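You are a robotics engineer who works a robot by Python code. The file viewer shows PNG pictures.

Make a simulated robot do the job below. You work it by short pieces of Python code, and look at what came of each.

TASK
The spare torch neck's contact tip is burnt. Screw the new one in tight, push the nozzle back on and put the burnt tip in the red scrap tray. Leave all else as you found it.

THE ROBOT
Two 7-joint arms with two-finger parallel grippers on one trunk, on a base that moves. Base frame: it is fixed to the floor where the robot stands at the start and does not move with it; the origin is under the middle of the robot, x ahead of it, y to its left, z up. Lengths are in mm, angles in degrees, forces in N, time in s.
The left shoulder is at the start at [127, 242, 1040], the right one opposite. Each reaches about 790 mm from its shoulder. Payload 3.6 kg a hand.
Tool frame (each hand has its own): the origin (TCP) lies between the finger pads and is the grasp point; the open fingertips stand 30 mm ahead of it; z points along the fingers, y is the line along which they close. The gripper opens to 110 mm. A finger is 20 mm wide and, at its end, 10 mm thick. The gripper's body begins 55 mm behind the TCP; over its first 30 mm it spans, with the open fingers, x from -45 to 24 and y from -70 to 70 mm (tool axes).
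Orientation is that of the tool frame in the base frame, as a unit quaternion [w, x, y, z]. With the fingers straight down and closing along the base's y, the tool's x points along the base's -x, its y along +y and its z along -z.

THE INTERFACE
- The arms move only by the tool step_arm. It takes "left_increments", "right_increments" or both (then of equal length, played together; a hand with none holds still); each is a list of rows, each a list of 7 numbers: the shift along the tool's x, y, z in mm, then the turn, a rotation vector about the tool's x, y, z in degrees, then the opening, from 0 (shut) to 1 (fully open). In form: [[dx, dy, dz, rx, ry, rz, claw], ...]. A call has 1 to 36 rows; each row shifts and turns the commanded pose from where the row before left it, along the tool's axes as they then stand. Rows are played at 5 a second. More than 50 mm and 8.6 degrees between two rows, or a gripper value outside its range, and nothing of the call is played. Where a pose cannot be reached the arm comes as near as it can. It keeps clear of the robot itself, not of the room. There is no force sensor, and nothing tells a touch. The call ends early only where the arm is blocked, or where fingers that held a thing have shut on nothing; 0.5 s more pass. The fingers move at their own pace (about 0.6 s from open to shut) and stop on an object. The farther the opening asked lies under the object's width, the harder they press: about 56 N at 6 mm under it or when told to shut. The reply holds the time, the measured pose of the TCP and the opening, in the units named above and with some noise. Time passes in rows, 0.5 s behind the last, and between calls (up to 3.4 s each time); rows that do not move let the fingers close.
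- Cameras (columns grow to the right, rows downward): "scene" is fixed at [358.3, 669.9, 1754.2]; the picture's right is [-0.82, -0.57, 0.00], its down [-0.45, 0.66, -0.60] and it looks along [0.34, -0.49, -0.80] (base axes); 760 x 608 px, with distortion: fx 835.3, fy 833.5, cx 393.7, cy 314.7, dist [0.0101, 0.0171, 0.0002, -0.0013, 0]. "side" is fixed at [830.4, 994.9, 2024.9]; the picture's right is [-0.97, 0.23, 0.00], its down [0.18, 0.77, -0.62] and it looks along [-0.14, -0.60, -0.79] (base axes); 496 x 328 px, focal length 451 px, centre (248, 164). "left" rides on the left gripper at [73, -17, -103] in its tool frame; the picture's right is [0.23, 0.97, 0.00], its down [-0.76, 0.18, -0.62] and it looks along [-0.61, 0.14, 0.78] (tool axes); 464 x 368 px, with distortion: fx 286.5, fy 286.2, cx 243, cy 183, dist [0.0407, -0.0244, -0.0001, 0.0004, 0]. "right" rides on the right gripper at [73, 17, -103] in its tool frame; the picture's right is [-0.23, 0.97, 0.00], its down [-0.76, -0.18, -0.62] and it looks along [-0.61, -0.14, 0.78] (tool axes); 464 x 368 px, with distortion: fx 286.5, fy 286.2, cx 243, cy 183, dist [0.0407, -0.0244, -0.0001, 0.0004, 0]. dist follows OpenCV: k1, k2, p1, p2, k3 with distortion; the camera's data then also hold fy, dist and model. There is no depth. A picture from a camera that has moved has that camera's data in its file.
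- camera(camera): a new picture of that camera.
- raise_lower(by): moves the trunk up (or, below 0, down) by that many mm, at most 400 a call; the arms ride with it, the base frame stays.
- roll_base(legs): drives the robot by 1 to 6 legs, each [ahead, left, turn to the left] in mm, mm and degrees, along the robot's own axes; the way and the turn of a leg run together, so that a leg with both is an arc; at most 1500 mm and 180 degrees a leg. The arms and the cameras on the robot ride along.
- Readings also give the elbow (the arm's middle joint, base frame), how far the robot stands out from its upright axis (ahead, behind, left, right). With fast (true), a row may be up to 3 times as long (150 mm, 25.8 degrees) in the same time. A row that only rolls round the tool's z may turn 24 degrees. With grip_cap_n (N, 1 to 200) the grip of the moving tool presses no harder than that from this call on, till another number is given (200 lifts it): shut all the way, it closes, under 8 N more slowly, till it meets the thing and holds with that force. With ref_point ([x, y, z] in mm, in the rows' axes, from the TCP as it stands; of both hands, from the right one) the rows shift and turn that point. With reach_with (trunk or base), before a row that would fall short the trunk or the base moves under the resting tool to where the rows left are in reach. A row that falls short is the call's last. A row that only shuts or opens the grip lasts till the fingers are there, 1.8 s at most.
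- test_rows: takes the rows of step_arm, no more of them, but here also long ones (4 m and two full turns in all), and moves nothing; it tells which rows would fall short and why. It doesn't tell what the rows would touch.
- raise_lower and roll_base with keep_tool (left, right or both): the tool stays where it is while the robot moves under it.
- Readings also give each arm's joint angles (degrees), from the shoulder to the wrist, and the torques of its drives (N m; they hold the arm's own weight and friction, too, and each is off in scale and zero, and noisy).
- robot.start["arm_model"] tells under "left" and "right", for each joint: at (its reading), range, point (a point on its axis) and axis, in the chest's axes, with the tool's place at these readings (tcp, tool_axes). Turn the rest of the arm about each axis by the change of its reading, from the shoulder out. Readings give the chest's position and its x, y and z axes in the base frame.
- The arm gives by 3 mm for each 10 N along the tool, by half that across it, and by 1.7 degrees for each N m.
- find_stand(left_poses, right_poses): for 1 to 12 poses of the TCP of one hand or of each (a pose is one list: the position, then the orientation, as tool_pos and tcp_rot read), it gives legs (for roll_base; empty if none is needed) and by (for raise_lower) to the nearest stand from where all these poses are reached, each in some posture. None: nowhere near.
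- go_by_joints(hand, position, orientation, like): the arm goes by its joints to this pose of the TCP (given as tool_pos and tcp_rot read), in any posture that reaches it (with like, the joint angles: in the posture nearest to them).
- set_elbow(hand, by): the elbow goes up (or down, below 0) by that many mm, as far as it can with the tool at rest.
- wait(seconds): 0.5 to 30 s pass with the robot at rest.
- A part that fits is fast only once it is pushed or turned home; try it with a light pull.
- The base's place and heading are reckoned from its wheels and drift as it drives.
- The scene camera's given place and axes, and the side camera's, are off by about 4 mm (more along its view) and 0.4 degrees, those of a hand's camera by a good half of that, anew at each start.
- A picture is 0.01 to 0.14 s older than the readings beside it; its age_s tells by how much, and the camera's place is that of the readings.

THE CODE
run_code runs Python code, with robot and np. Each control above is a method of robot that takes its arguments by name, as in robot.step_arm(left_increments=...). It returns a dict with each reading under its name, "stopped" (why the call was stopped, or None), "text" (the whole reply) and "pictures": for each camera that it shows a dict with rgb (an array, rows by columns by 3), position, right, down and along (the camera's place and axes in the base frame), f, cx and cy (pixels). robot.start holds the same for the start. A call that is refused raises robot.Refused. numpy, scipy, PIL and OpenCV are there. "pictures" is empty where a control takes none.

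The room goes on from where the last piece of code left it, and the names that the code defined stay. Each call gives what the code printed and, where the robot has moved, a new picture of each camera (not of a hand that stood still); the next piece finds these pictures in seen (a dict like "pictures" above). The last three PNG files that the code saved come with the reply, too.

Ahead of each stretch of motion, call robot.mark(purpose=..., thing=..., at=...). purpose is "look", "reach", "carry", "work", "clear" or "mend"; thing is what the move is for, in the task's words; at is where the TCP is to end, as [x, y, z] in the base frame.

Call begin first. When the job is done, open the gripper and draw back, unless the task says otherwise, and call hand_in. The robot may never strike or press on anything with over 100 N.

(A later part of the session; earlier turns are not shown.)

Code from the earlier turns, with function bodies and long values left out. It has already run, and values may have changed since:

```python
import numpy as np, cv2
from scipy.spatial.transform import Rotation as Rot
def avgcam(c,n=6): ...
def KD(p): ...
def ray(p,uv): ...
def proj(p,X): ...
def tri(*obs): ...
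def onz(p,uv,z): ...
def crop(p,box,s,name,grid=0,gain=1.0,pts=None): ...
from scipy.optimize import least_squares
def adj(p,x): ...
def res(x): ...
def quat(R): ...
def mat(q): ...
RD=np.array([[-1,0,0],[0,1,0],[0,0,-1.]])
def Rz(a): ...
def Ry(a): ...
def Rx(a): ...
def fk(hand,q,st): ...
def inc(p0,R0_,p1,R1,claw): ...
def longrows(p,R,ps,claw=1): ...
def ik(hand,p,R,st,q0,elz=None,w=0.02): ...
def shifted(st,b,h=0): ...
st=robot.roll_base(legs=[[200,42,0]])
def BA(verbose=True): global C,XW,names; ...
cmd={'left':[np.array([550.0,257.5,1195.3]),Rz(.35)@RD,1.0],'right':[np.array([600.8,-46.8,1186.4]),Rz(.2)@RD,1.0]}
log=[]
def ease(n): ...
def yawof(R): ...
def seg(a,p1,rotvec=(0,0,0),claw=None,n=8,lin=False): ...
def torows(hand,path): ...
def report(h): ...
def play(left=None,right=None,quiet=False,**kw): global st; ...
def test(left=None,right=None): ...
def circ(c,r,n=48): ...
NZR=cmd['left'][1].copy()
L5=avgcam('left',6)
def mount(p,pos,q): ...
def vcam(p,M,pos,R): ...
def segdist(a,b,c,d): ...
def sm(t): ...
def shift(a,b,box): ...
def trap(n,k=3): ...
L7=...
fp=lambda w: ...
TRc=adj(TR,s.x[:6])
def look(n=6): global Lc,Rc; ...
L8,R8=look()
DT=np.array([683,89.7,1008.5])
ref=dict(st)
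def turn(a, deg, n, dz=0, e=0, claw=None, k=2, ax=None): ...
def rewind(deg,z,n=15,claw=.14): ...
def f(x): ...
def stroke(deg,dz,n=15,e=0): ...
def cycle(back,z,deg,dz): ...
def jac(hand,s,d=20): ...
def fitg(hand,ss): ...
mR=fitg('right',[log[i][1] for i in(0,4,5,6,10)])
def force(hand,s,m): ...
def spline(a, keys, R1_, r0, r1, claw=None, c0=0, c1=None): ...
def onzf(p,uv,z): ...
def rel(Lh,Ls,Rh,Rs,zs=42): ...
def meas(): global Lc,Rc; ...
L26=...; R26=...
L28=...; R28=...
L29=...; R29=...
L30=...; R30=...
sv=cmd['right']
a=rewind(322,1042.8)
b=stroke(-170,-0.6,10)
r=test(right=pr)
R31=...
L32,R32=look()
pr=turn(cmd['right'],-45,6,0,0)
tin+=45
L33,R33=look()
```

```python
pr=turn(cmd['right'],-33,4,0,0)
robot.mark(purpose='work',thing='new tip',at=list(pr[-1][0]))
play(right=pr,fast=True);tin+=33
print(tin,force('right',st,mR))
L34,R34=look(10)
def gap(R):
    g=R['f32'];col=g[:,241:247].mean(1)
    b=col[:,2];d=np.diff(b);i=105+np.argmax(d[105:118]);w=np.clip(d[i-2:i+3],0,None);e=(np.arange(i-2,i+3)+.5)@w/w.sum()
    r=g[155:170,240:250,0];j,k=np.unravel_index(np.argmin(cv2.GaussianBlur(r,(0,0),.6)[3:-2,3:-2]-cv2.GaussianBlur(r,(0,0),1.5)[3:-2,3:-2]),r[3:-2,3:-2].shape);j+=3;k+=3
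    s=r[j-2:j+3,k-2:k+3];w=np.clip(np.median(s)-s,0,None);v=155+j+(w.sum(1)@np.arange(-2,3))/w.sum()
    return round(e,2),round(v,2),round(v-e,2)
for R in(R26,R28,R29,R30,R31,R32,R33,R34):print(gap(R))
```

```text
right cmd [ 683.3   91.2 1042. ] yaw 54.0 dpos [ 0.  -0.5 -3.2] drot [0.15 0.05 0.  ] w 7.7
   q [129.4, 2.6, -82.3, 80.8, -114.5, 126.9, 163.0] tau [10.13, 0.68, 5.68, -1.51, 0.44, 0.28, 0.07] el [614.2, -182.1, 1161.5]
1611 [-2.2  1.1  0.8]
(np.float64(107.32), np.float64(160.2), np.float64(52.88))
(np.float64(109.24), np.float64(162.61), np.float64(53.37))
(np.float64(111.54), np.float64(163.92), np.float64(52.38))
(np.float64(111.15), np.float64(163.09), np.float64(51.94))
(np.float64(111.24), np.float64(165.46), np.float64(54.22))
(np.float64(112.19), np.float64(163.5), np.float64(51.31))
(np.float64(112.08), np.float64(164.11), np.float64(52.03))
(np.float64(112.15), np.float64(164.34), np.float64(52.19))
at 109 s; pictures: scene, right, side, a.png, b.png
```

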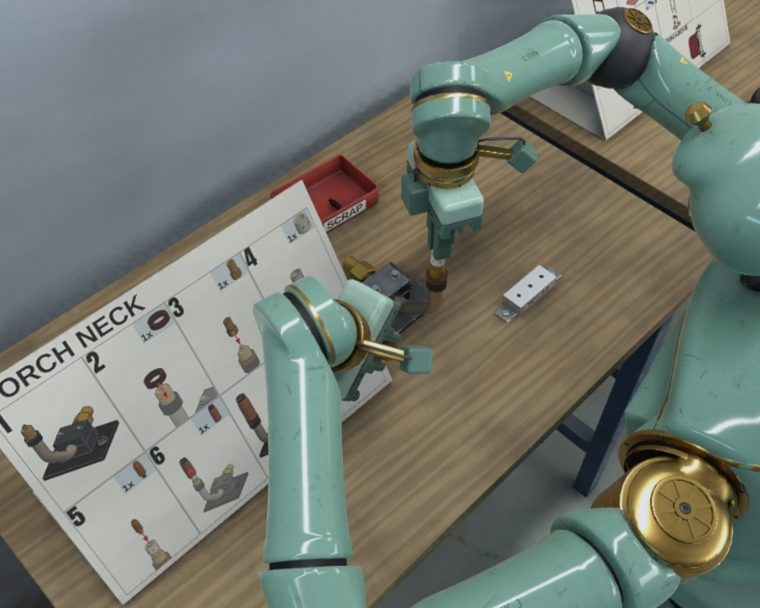

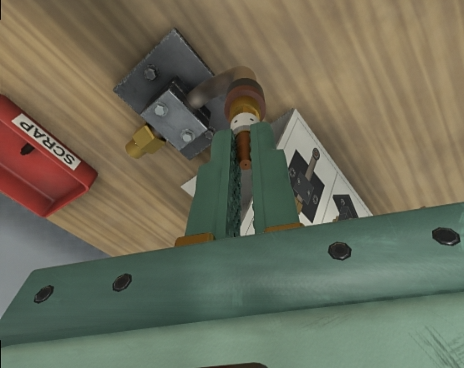

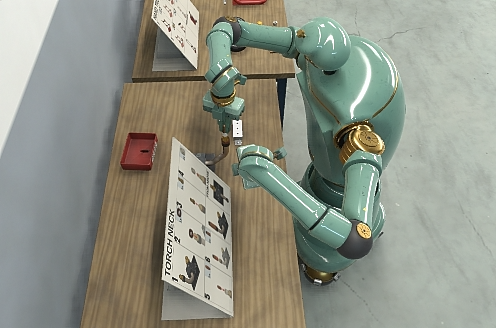

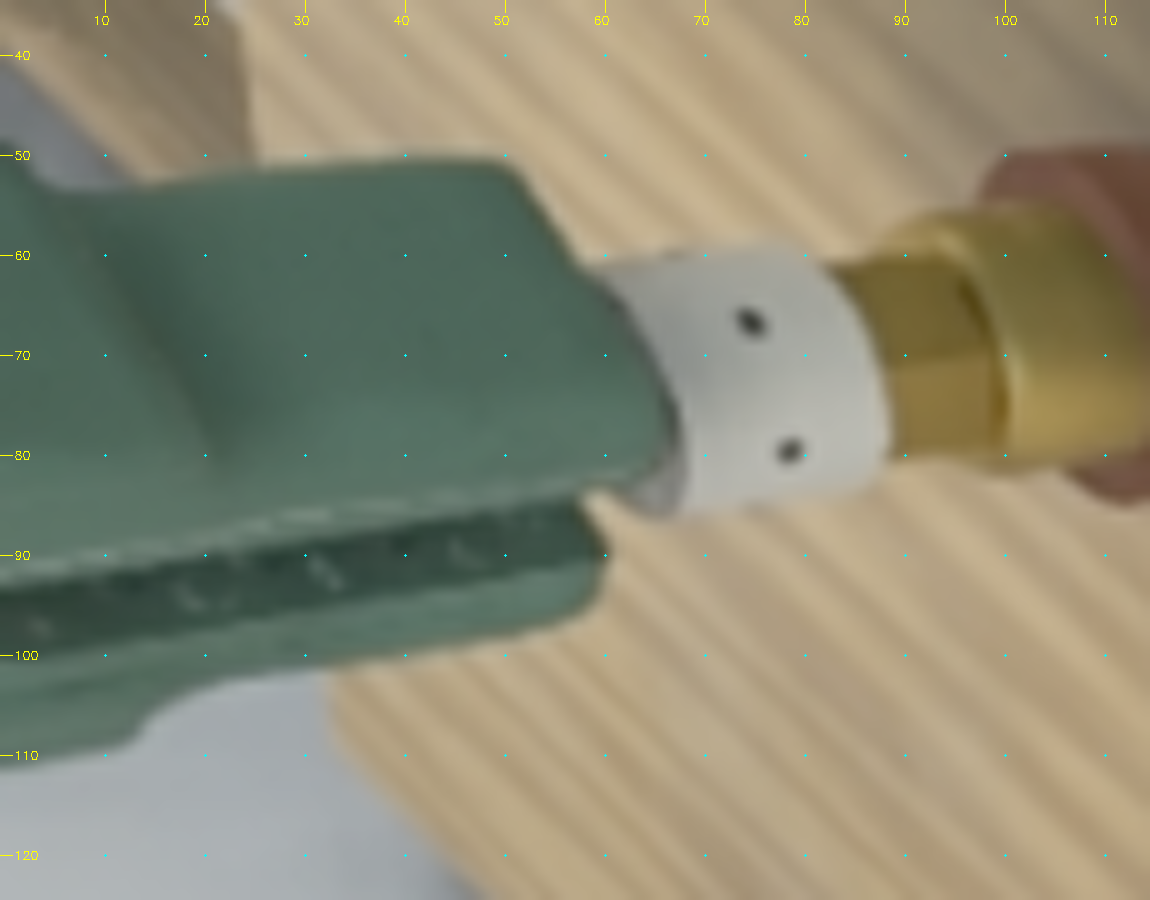

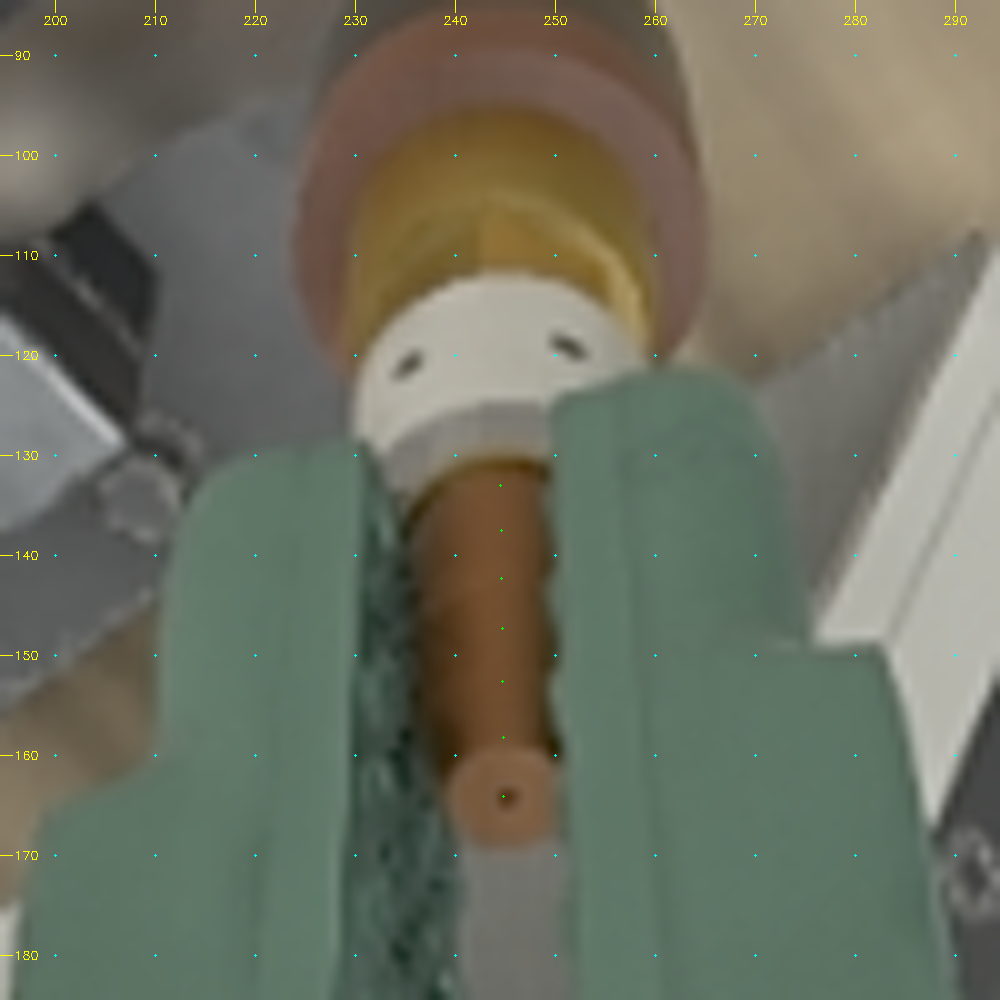

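```python
Rm=Rz(55)@RD
for nm,L,R,fc in(('322',L26,R26,(51.7,92)),('644',L28,R28,(58.5,91.7)),('966',L29,R29,(56.7,89.7)),('1288',L30,R30,(59.2,91)),('1611',L34,R34,(60.3,89.6))):
    off=np.array([60,73.9])+shift(L8,L,(72,45,150,95))[0]-proj(L8,DT)[0]
    e,v,_=gap(R);Rm=Rz(54 if nm=='1611' else 55)@RD
    def f(x):
        tcp=DT-Rm@x[:3]
        r=list(proj(L8,tcp+Rm@np.array([-9.6,-4.9,29.84]))[0]+off-fc)
        r+=[proj(TRc,x[:3]+[8.3,1.9,15.5])[0][1]-e,proj(TRc,x[:3]-[0,0,x[3]])[0][1]-v,x[1]*10]
        return r
    s=least_squares(f,[0,0,38,23]);print(nm,s.x.round(2))
crop(L7,(12,58,72,92),18,'a.png',5,1.5);crop(L32,(12,58,72,92),18,'b.png',5,1.5);crop(L33,(12,58,72,92),18,'c.png',5,1.5)
print(shift(L7,L32,(72,45,150,95)),shift(L7,L33,(72,45,150,95)))
print([(s['time_s'],s['right_joint torques'][6],s['right_width']) for c,s in log])
```

```text
322 [-0.4   0.   40.08 26.19]
644 [ 0.34  0.   35.86 25.07]
966 [-1.22  0.   36.11 24.2 ]
1288 [-0.28  0.   34.81 23.54]
1611 [-0.62 -0.   33.87 23.15]
(array([0.04, 0.04], dtype=float32), 0.995) (array([0.11, 0.07], dtype=float32), 0.996)
[(6.2, 0.08, 110.1), (8.5, 0.1, 110.1), (10.0, 0.02, 110.1), (11.5, 0.07, 110.1), (15.0, 0.06, 110.1), (19.5, 0.1, 23.8), (20.8, 0.09, 15.1), (22.1, 0.05, 8.0), (23.7, 0.03, 8.0), (26.2, 0.03, 7.9), (30.1, 0.03, 15.0), (33.9, 0.01, 8.4), (41.2, 0.02, 8.4), (48.2, 0.11, 8.4), (55.2, 0.09, 8.4), (58.8, 0.11, 8.4), (59.4, 0.08, 24.3), (63.0, 0.0, 24.3), (64.2, 0.04, 15.3), (65.3, 0.03, 15.3), (65.8, 0.04, 7.8), (66.9, 0.04, 7.8), (70.2, 0.02, 8.0), (70.8, 0.07, 8.1), (71.5, 0.13, 8.1), (72.3, 0.11, 8.1), (76.5, 0.1, 8.1), (77.0, 0.04, 8.1), (84.3, 0.03, 8.1), (91.6, 0.13, 8.1), (98.9, 0.11, 8.1), (104.9, 0.1, 8.0), (106.7, 0.26, 8.6), (108.2, 0.25, 8.3), (109.4, 0.07, 7.7)]
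at 109 s; pictures: a.png, b.png, c.png
```

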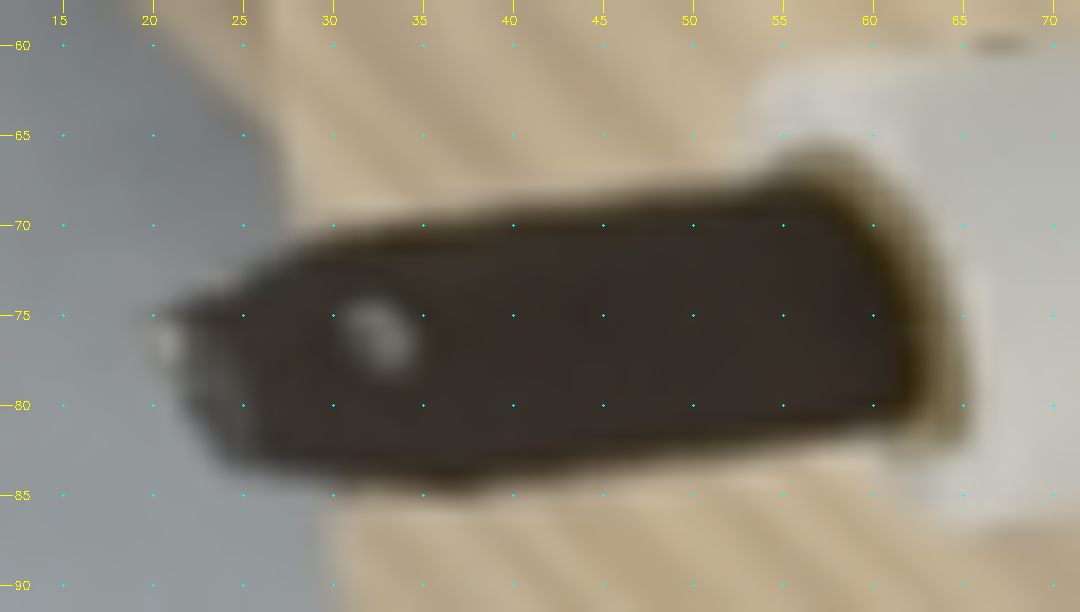

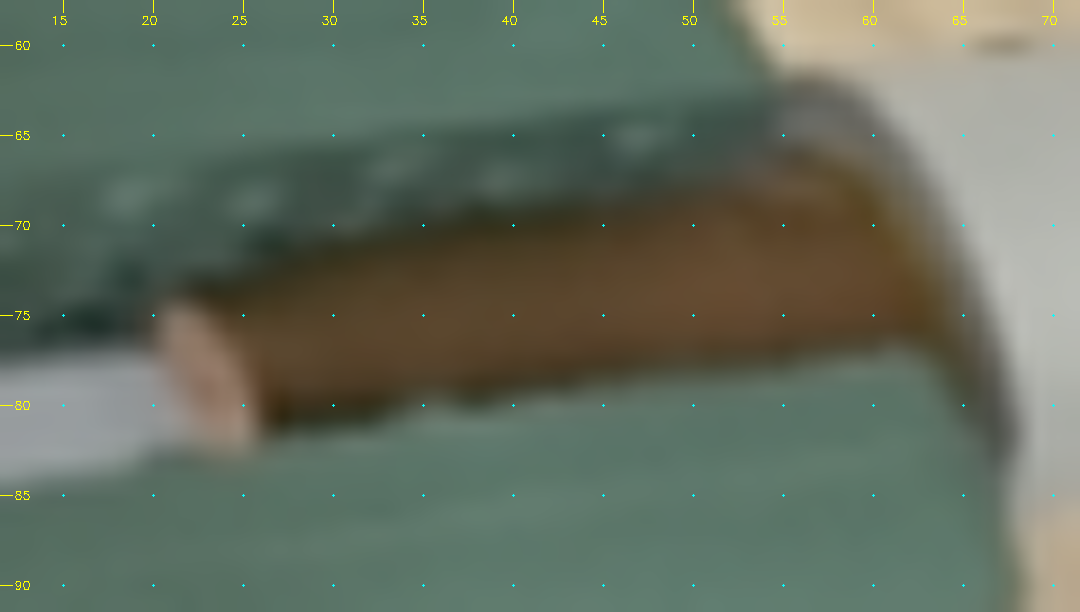

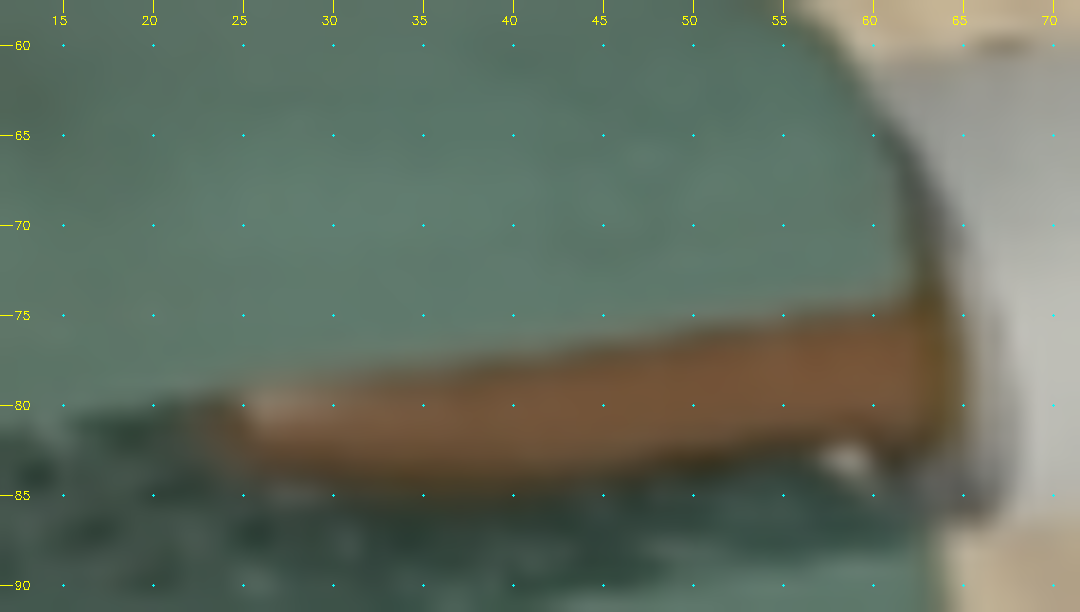

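```python
sv=cmd['right'];a=rewind(125,1042.5,7);cmd['right']=a[-1];b=stroke(-48,0,6);cmd['right']=sv;pr=a+b
robot.mark(purpose='work',thing='new tip',at=list(pr[-1][0]))
play(right=pr,fast=True);tin+=48
print(tin,force('right',st,mR))
L35,R35=look(10)
crop(L35,(12,58,72,92),18,'a.png',5,1.5)
print(shift(L32,L35,(72,45,150,95)))
def topc(L):
    g=L['f32'][70:86,17:30];w=np.clip(g[...,0]-g[...,2]-5,0,None)*np.clip(g[...,0]-70,0,None)
    return (17+w.sum(0)@np.arange(13)/w.sum()).round(2),(70+w.sum(1)@np.arange(16)/w.sum()).round(2)
print(topc(L32),topc(L35))
```

```text
right cmd [ 683.3   91.2 1042.5] yaw 131.0 dpos [ 0.4 -0.5 -3.6] drot [ 0.21 -0.06 -0.13] w 8.2
   q [133.7, 3.0, -87.4, 80.8, -106.2, 120.7, 88.0] tau [9.01, 2.41, 4.41, -2.37, -0.41, 0.51, 0.26] el [607.6, -185.3, 1180.1]
1659 [ 0.4 -3.1 -1.4]
(array([-0.11,  0.01], dtype=float32), 0.999)
(np.float64(23.13), np.float64(78.93)) (np.float64(23.01), np.float64(79.14))
at 113 s; pictures: scene, right, side, b.png, a.png
```

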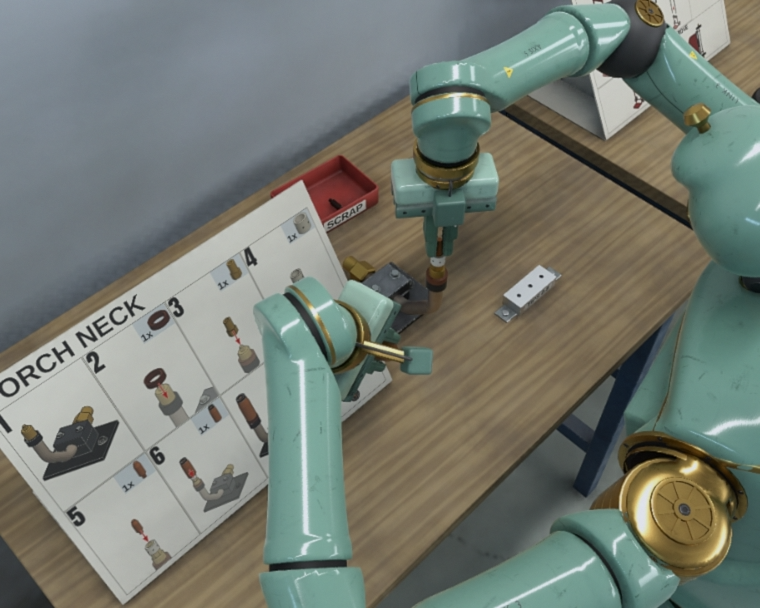

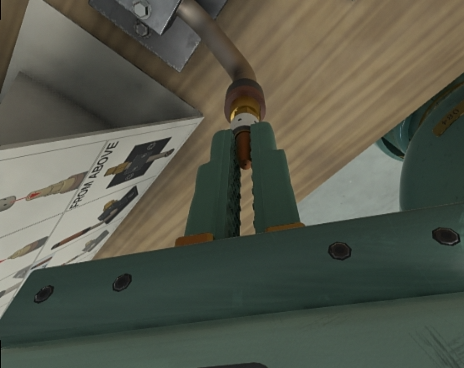

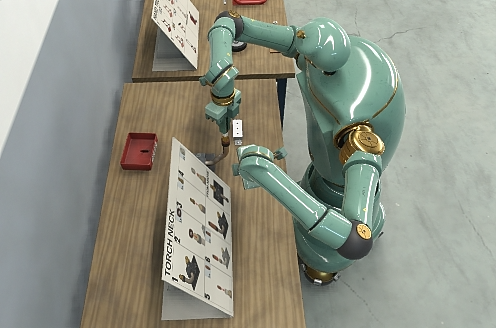

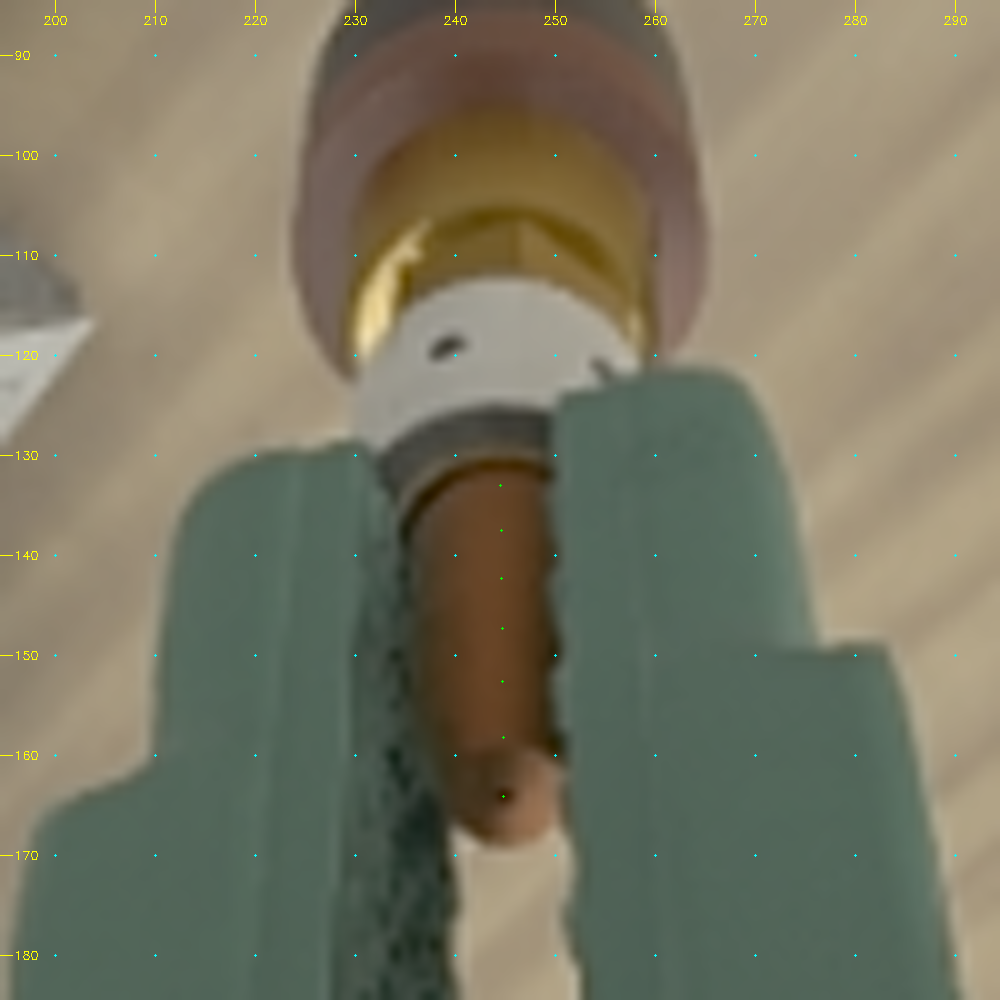

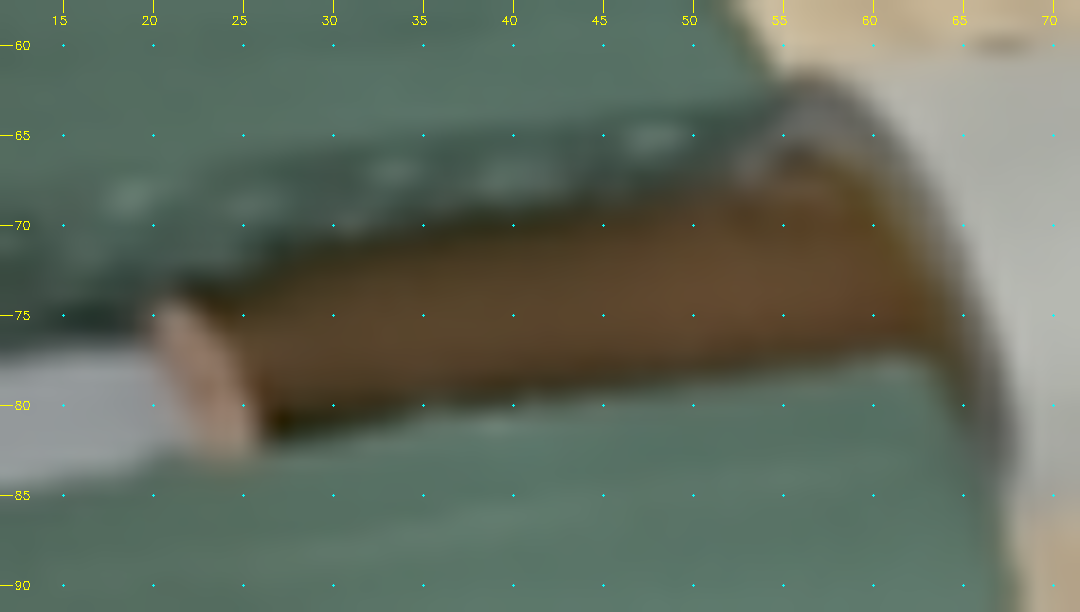

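```python
p0,R0_,_=cmd['right'];RP=Rx(28)@Rz(120)@RD;PP=np.array([700,-95,1065.])
MRc=(TRc['position'],np.array([TRc['right'],TRc['down'],TRc['along']]).T)
print(proj(vcam(R35,MRc,PP,RP),[[683,90,z] for z in(965,1008,1031,1050)]).round(),ik('right',PP,RP,st,st['right_joint angles']))
a=[p0,R0_,.2]
go=[a]+spline(a,[(3,p0+[0,0,32]),(5,[685,70,1085]),(8,[693,-20,1080]),(12,PP)],RP,3,12,.6,2,9)
print(np.abs(np.array(torows('right',go))).max(0))
print(test(right=go))
```

```text
[[229. 165.]
 [223. 199.]
 [219. 219.]
 [216. 236.]] (array([121.5,  45.7, -71.9, 102.9, -95.2, 108.5,  90.6]), 0.0, array([ 557., -401., 1105.]))
[29.21807801 19.05019123 13.87822807  2.6956995   3.83532358  1.79690403  0.6       ]
every row is in reach
at 113 s; pictures: scene, side
```

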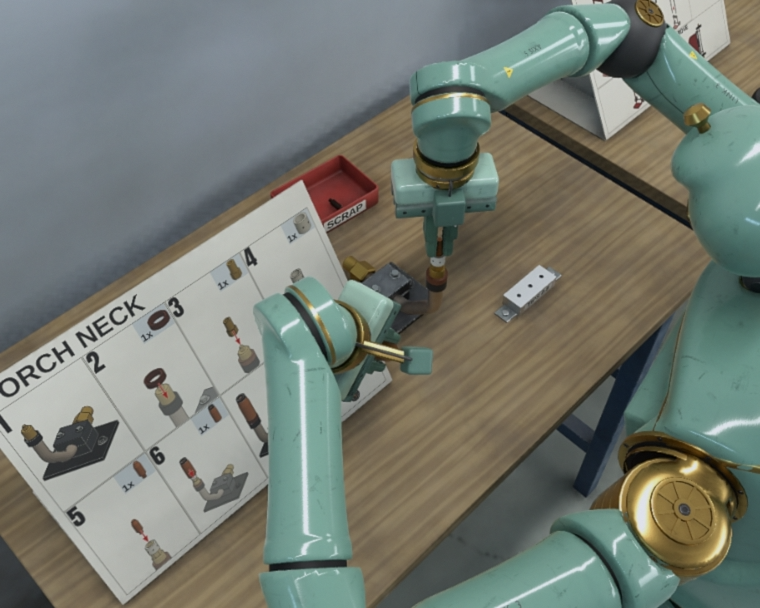

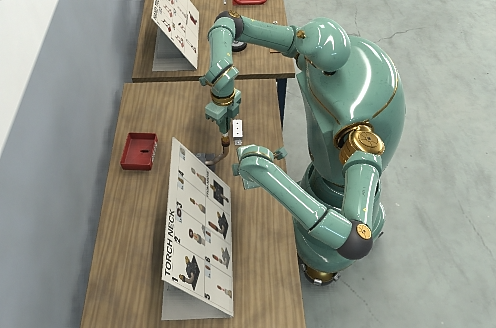

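```python
RP=Rx(32)@Rz(120)@RD;PP=np.array([700,-95,1090.])
go=[a]+spline(a,[(3,p0+[0,0,32]),(5,[685,70,1088]),(8,[693,-20,1090]),(12,PP)],RP,3,12,.7,2,9)
r=test(right=go);print(r)
if 'every' in r:
    robot.mark(purpose='clear',thing='new tip',at=list(PP))
    play(right=go)
    L36=avgcam('left',8);R36=avgcam('right',8)
    crop(L36,(0,35,150,110),8,'a.png',10,1.3);crop(L36,(150,50,330,240),5,'b.png',10,1.3)
    print(shift(L5,L36,(218,172,260,218)));report('left')
```

```text
every row is in reach
right cmd [ 700.  -95. 1090.] yaw 124.2 dpos [-1.9  1.  -5. ] drot [-0.2   0.24  0.16] w 77.1
   q [120.3, 45.8, -67.6, 101.3, -93.9, 109.2, 90.3] tau [9.13, -1.41, 5.4, -1.36, 0.07, -0.18, 0.05] el [557.8, -403.0, 1101.9]
(array([-0.91, -0.32], dtype=float32), 0.866)
left cmd [ 660.  260. 1022.] yaw 0.1 dpos [-2.3 -1.8  0. ] drot [ 0.12 -0.03  0.2 ] w 24.6
   q [120.1, 67.1, -77.5, 116.2, -83.3, 97.0, -155.3] tau [10.93, -2.0, 6.69, -1.48, 0.4, -0.27, 0.03] el [466.2, 563.0, 1076.4]
at 116 s; pictures: scene, right, side, a.png, b.png
```

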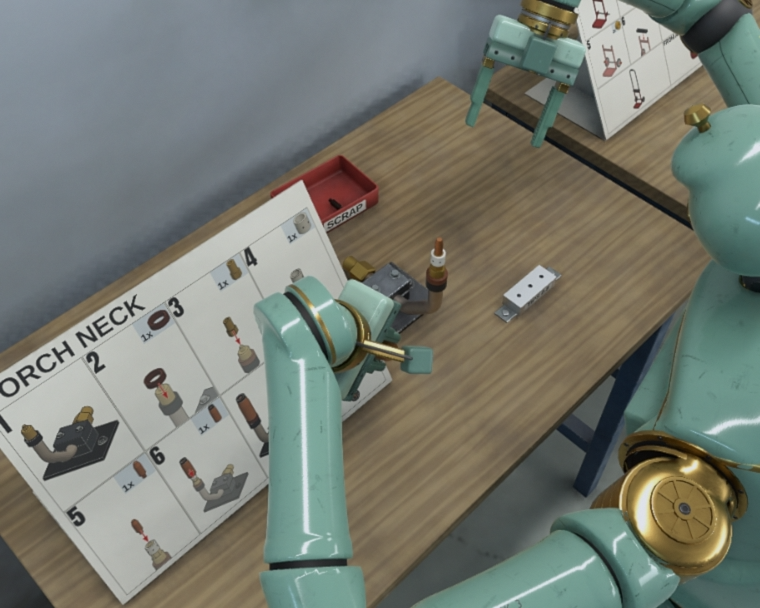

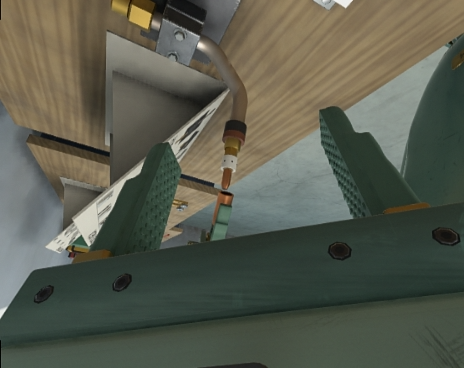

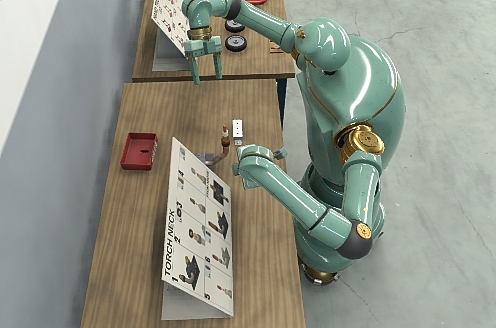

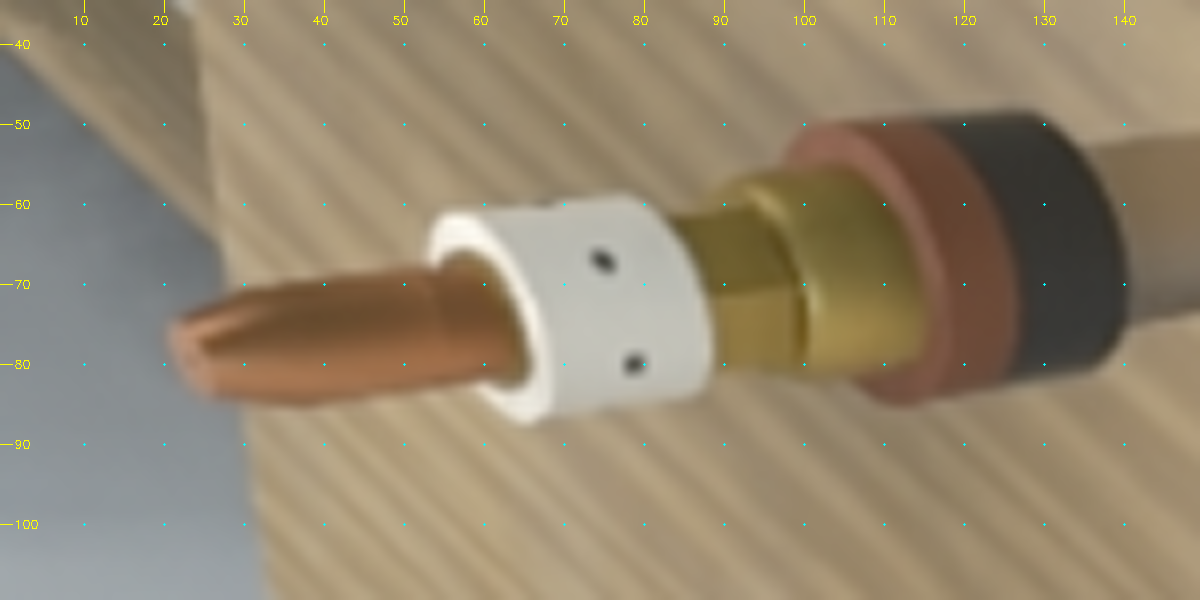

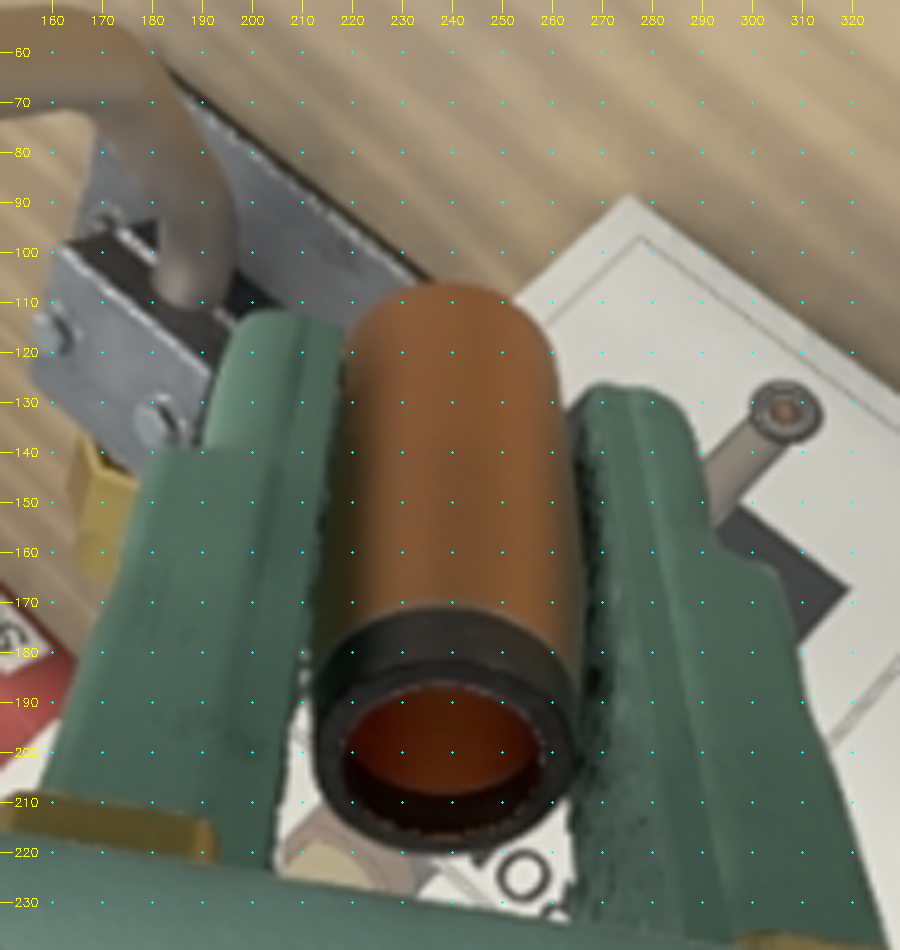

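```python
NA=np.array([682.8,89.9])
pl=spline(cmd['left'],[(4,[666,215,1075]),(8,[679,112,1098]),(11,np.r_[NA,1092]),(13,np.r_[NA,1078]),(17,np.r_[NA,1055])],NZR,0,10)
print(np.abs(np.array(torows('left',pl))).max(0))
print([np.round(p+41*R[:,2]).tolist() for p,R,c in pl])
r=test(left=pl);print(r)
def lookN():
    global Lc,Rc
    Lc=avgcam('left',8);Rc=avgcam('right',8)
    crop(Lc,(195,55,290,135),12,'a.png',10,1.4);crop(Rc,(195,110,265,210),11,'b.png',10,1.4)
    return Lc,Rc
if 'every' in r:
    robot.mark(purpose='carry',thing='nozzle',at=list(pl[-1][0]))
    play(left=pl)
    L37,R37=lookN()
    print(fk('left',st['left_joint angles'],ref)[0],[fk('left',log[i][1]['left_joint angles'],ref)[0].round(1) for i in(1,2,3)])
```

```text
[ 3.77665546 31.73763228  7.78808839  5.17998225  0.00000947  0.01356119  0.        ]
[[661.0, 233.0, 995.0], [662.0, 224.0, 1009.0], [664.0, 212.0, 1026.0], [666.0, 199.0, 1037.0], [669.0, 180.0, 1044.0], [673.0, 153.0, 1050.0], [676.0, 126.0, 1055.0], [679.0, 109.0, 1057.0], [681.0, 101.0, 1056.0], [682.0, 93.0, 1054.0], [683.0, 90.0, 1051.0], [683.0, 90.0, 1045.0], [683.0, 90.0, 1037.0], [683.0, 90.0, 1030.0], [683.0, 90.0, 1022.0], [683.0, 90.0, 1016.0], [683.0, 90.0, 1014.0]]
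every row is in reach
left cmd [ 682.8   89.9 1055. ] yaw -0.0 dpos [-0.8 -0.9 -0.2] drot [-0.42  0.15  0.23] w 24.6
   q [138.3, 18.9, -90.6, 93.2, -101.1, 119.9, -144.6] tau [14.44, 1.72, 6.45, -2.87, 0.03, -0.04, 0.02] el [585.8, 356.0, 1192.5]
[ 682.57648669   90.11125438 1055.41143709] [array([ 682.5,   91.2, 1004.1]), array([ 681.4,   90.8, 1016.5]), array([ 681.9,   90.2, 1039.1])]
at 120 s; pictures: scene, left, side, a.png, b.png
```

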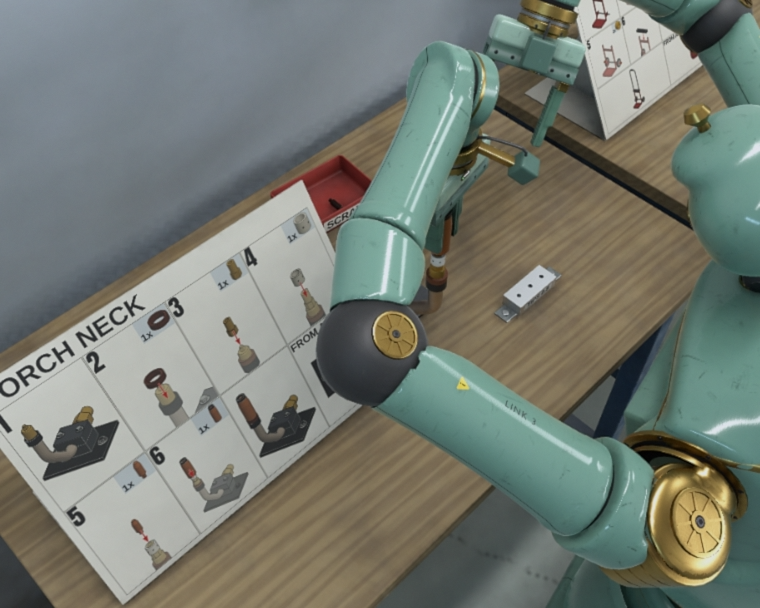

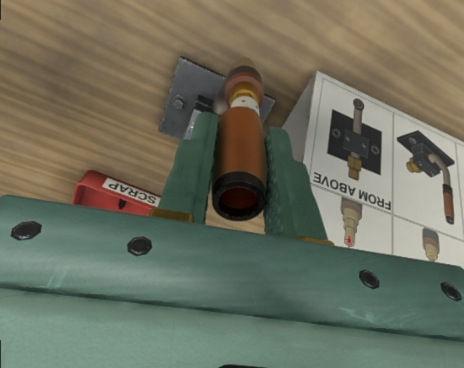

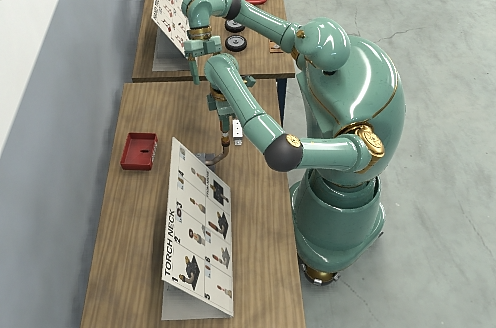

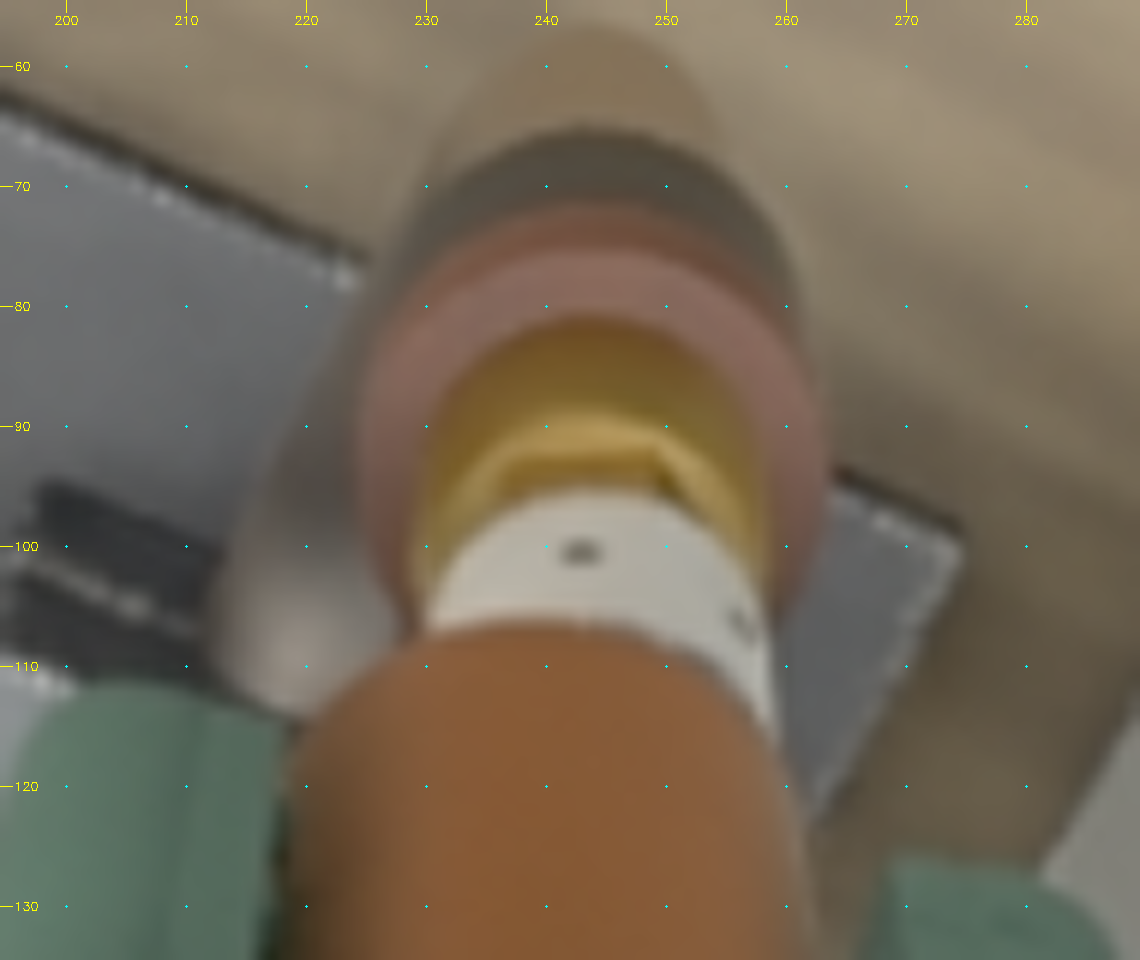

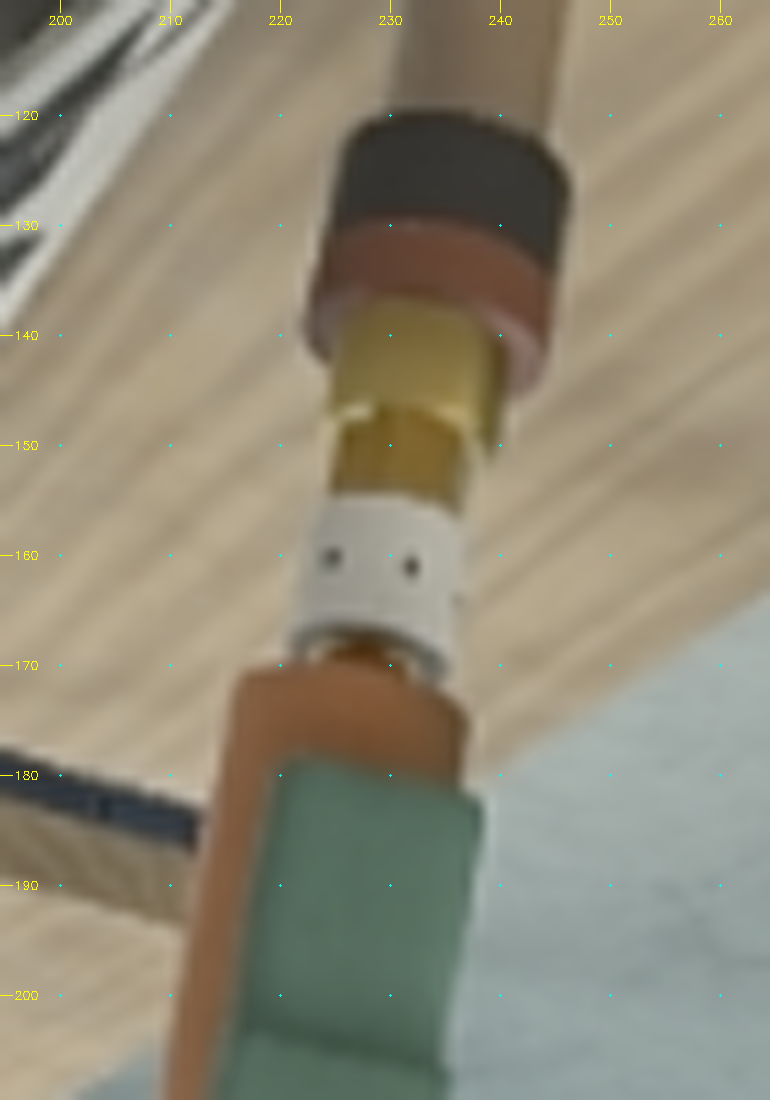

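```python
def lat(p,du):
    # residual across the projected axis for a world shift d
    a=proj(p,DT)[0];t=proj(p,DT+[0,0,5])[0]-a
    J=np.array([proj(p,DT+e)[0]-a for e in([1,0,0],[0,1,0])])
    return J[:,0]-J[:,1]*t[0]/t[1],du
def solveN(duL,duR):
    A,b=zip(lat(Lc,duL),lat(Rc,duR));print(np.array(A).round(2));return np.linalg.solve(np.array(A),b)
print(solveN(244.1-239.7,227.06-226.5))
for i in(1,2,3,-1):print(np.degrees(Rot.from_matrix(fk('left',log[i][1]['left_joint angles'],log[i][1])[1]@RD.T).as_rotvec()).round(2))
```

```text
[[-0.39  1.69]
 [-0.89 -0.12]]
[-0.94205213  2.37906347]
[-0.02 -0.33  0.3 ]
[ 0.05 -0.11  0.24]
[-0.06 -0.21  0.12]
[-0.32 -0.03  0.3 ]
at 120 s; pictures: none, as the robot has not moved
```

```python
mL=fitg('left',[log[i][1] for i in(0,4,5,-1)]+[robot.start])
p1=cmd['left'][0]+[-0.9,2.1,-3]
robot.mark(purpose='carry',thing='nozzle',at=list(p1))
play(left=seg(cmd['left'],p1,(0.25,-0.15,0),n=3));print(force('left',st,mL))
L38,R38=lookN()
a=shift(L37,L38,(224,62,264,102));b=shift(R37,R38,(208,176,240,205));c=shift(R37,R38,(218,116,250,162));print(a,b,c)
```

```text
[2.66542681 1.37289214 0.7820584 ] [[-0.09 -0.44  0.25 -0.47 -0.06 -0.04 -0.03]
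 [-0.53  0.28  0.1  -0.13 -0.07  0.   -0.06]
 [ 0.02 -0.16  0.02 -0.13 -0.16  0.09 -0.03]
 [-0.09 -0.58  0.01 -0.04 -0.03  0.04 -0.02]
 [ 0.25 -0.24  0.19 -0.31 -0.05 -0.01 -0.02]]
left cmd [ 681.9   92.  1052. ] yaw -0.0 dpos [ 0.2 -0.1  1.8] drot [-0.45 -0.16  0.34] w 24.6
   q [138.3, 19.4, -90.8, 94.1, -101.4, 119.6, -144.2] tau [14.84, 1.39, 6.36, -2.71, 0.07, 0.08, -0.04] el [590.2, 364.6, 1192.1]
[-0.4  0.7  0.8]
(array([-3.99,  0.67], dtype=float32), 0.98) (array([ 0.07, -0.13], dtype=float32), 0.982) (array([-0.01, -0.  ], dtype=float32), 0.999)
at 121 s; pictures: scene, side, a.png, b.png
```

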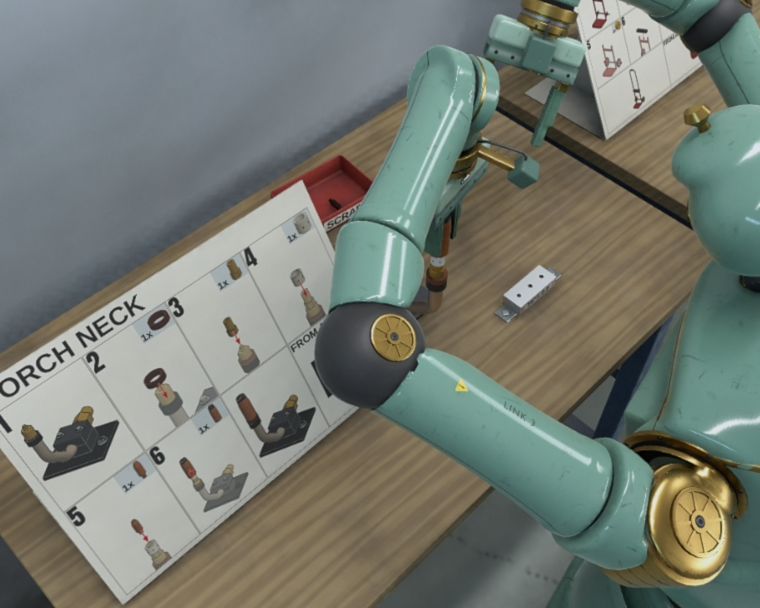

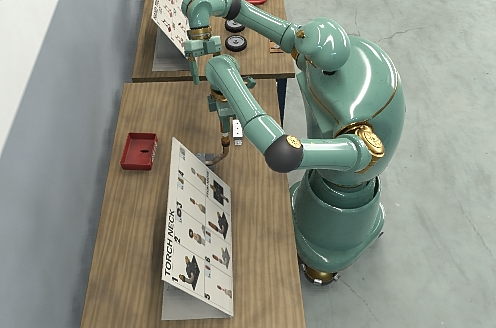

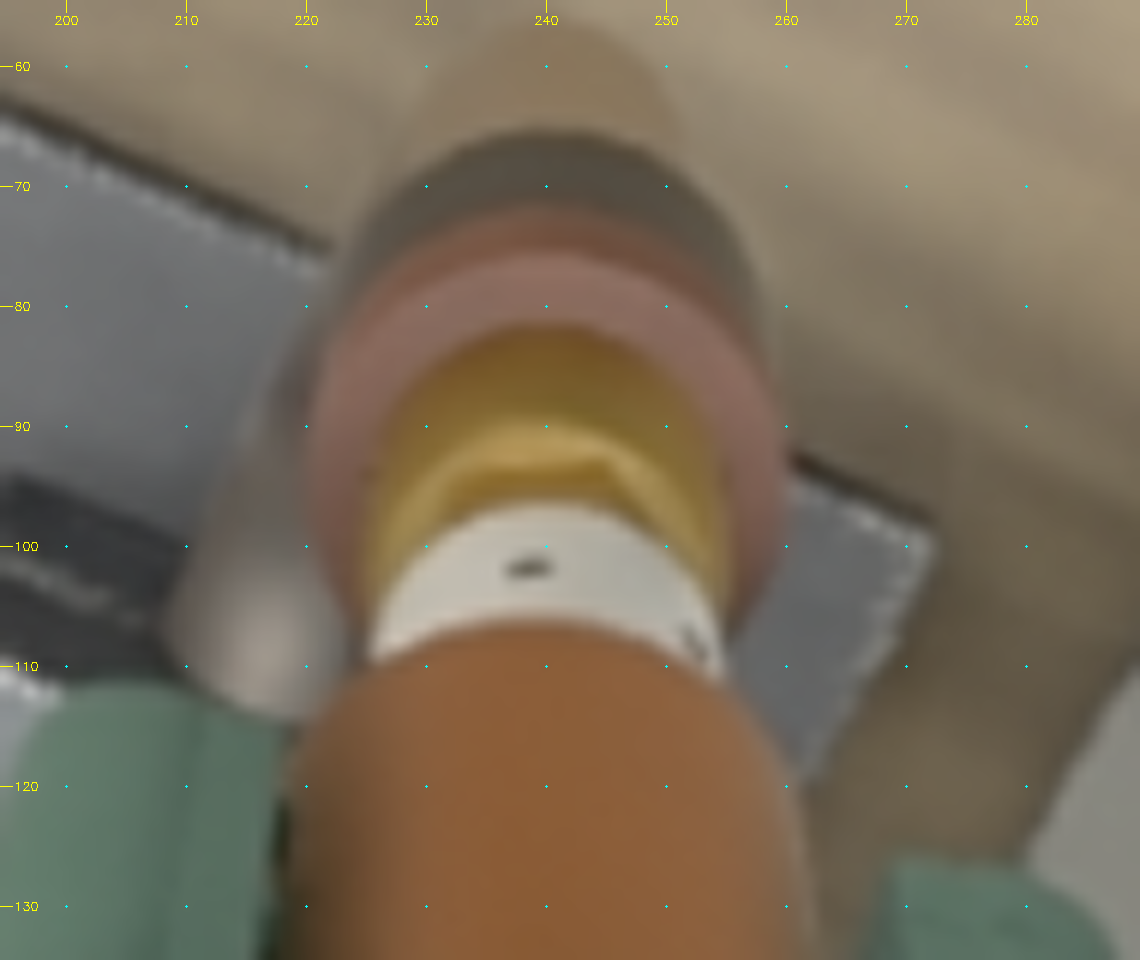

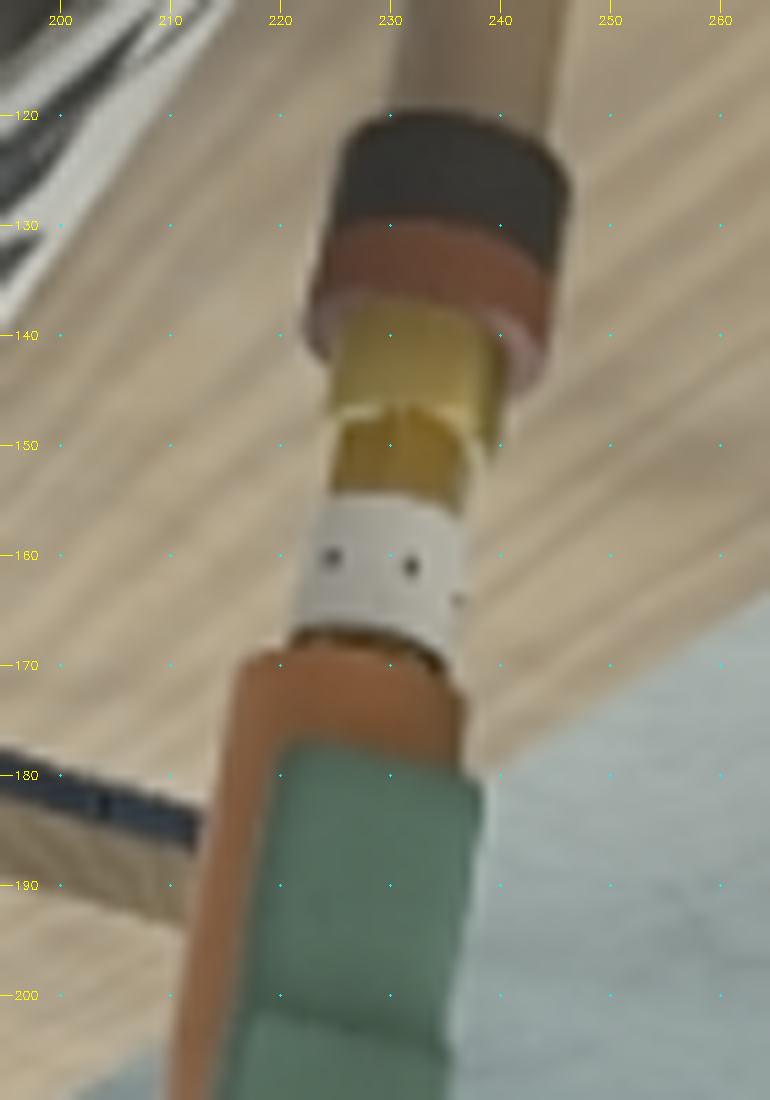

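```python
p0,R0_,_=cmd['left']
p1=p0+[-0.8,0.1,-9]
robot.mark(purpose='work',thing='nozzle',at=list(p1))
play(left=[[p0+[-0.8,0.1,-1],R0_,0.],[p0+[-0.8,0.1,-3.5],R0_,0.],[p0+[-0.8,0.1,-6.5],R0_,0.],[p1,R0_,0.]]);F=force('left',st,mL);print(F)
if F[2]>-4:
    p1=np.r_[p1[:2],1026]
    robot.mark(purpose='work',thing='nozzle',at=list(p1))
    play(left=seg(cmd['left'],p1,n=5));print(force('left',st,mL))
L39,R39=lookN()
```

```text
left cmd [ 681.1   92.1 1043. ] yaw -0.0 dpos [-1.6 -0.7  2.3] drot [-0.45 -0.16  0.34] w 24.6
   q [137.4, 19.7, -90.6, 95.6, -101.6, 118.6, -142.8] tau [13.96, 1.54, 6.54, -2.65, 0.04, -0.01, 0.03] el [590.7, 361.6, 1187.1]
[-0.1  0.5 -0.4]
left cmd [ 681.1   92.1 1026. ] yaw -0.0 dpos [ 0.5 -1.2  1.6] drot [-0.33 -0.16  0.34] w 24.6
   q [135.2, 20.0, -91.0, 97.3, -102.5, 116.5, -140.7] tau [14.21, 0.85, 6.58, -2.36, 0.0, -0.07, 0.04] el [594.5, 364.8, 1178.2]
[ 0.  -0.4 -0.8]
at 124 s; pictures: scene, left, side, a.png, b.png
```

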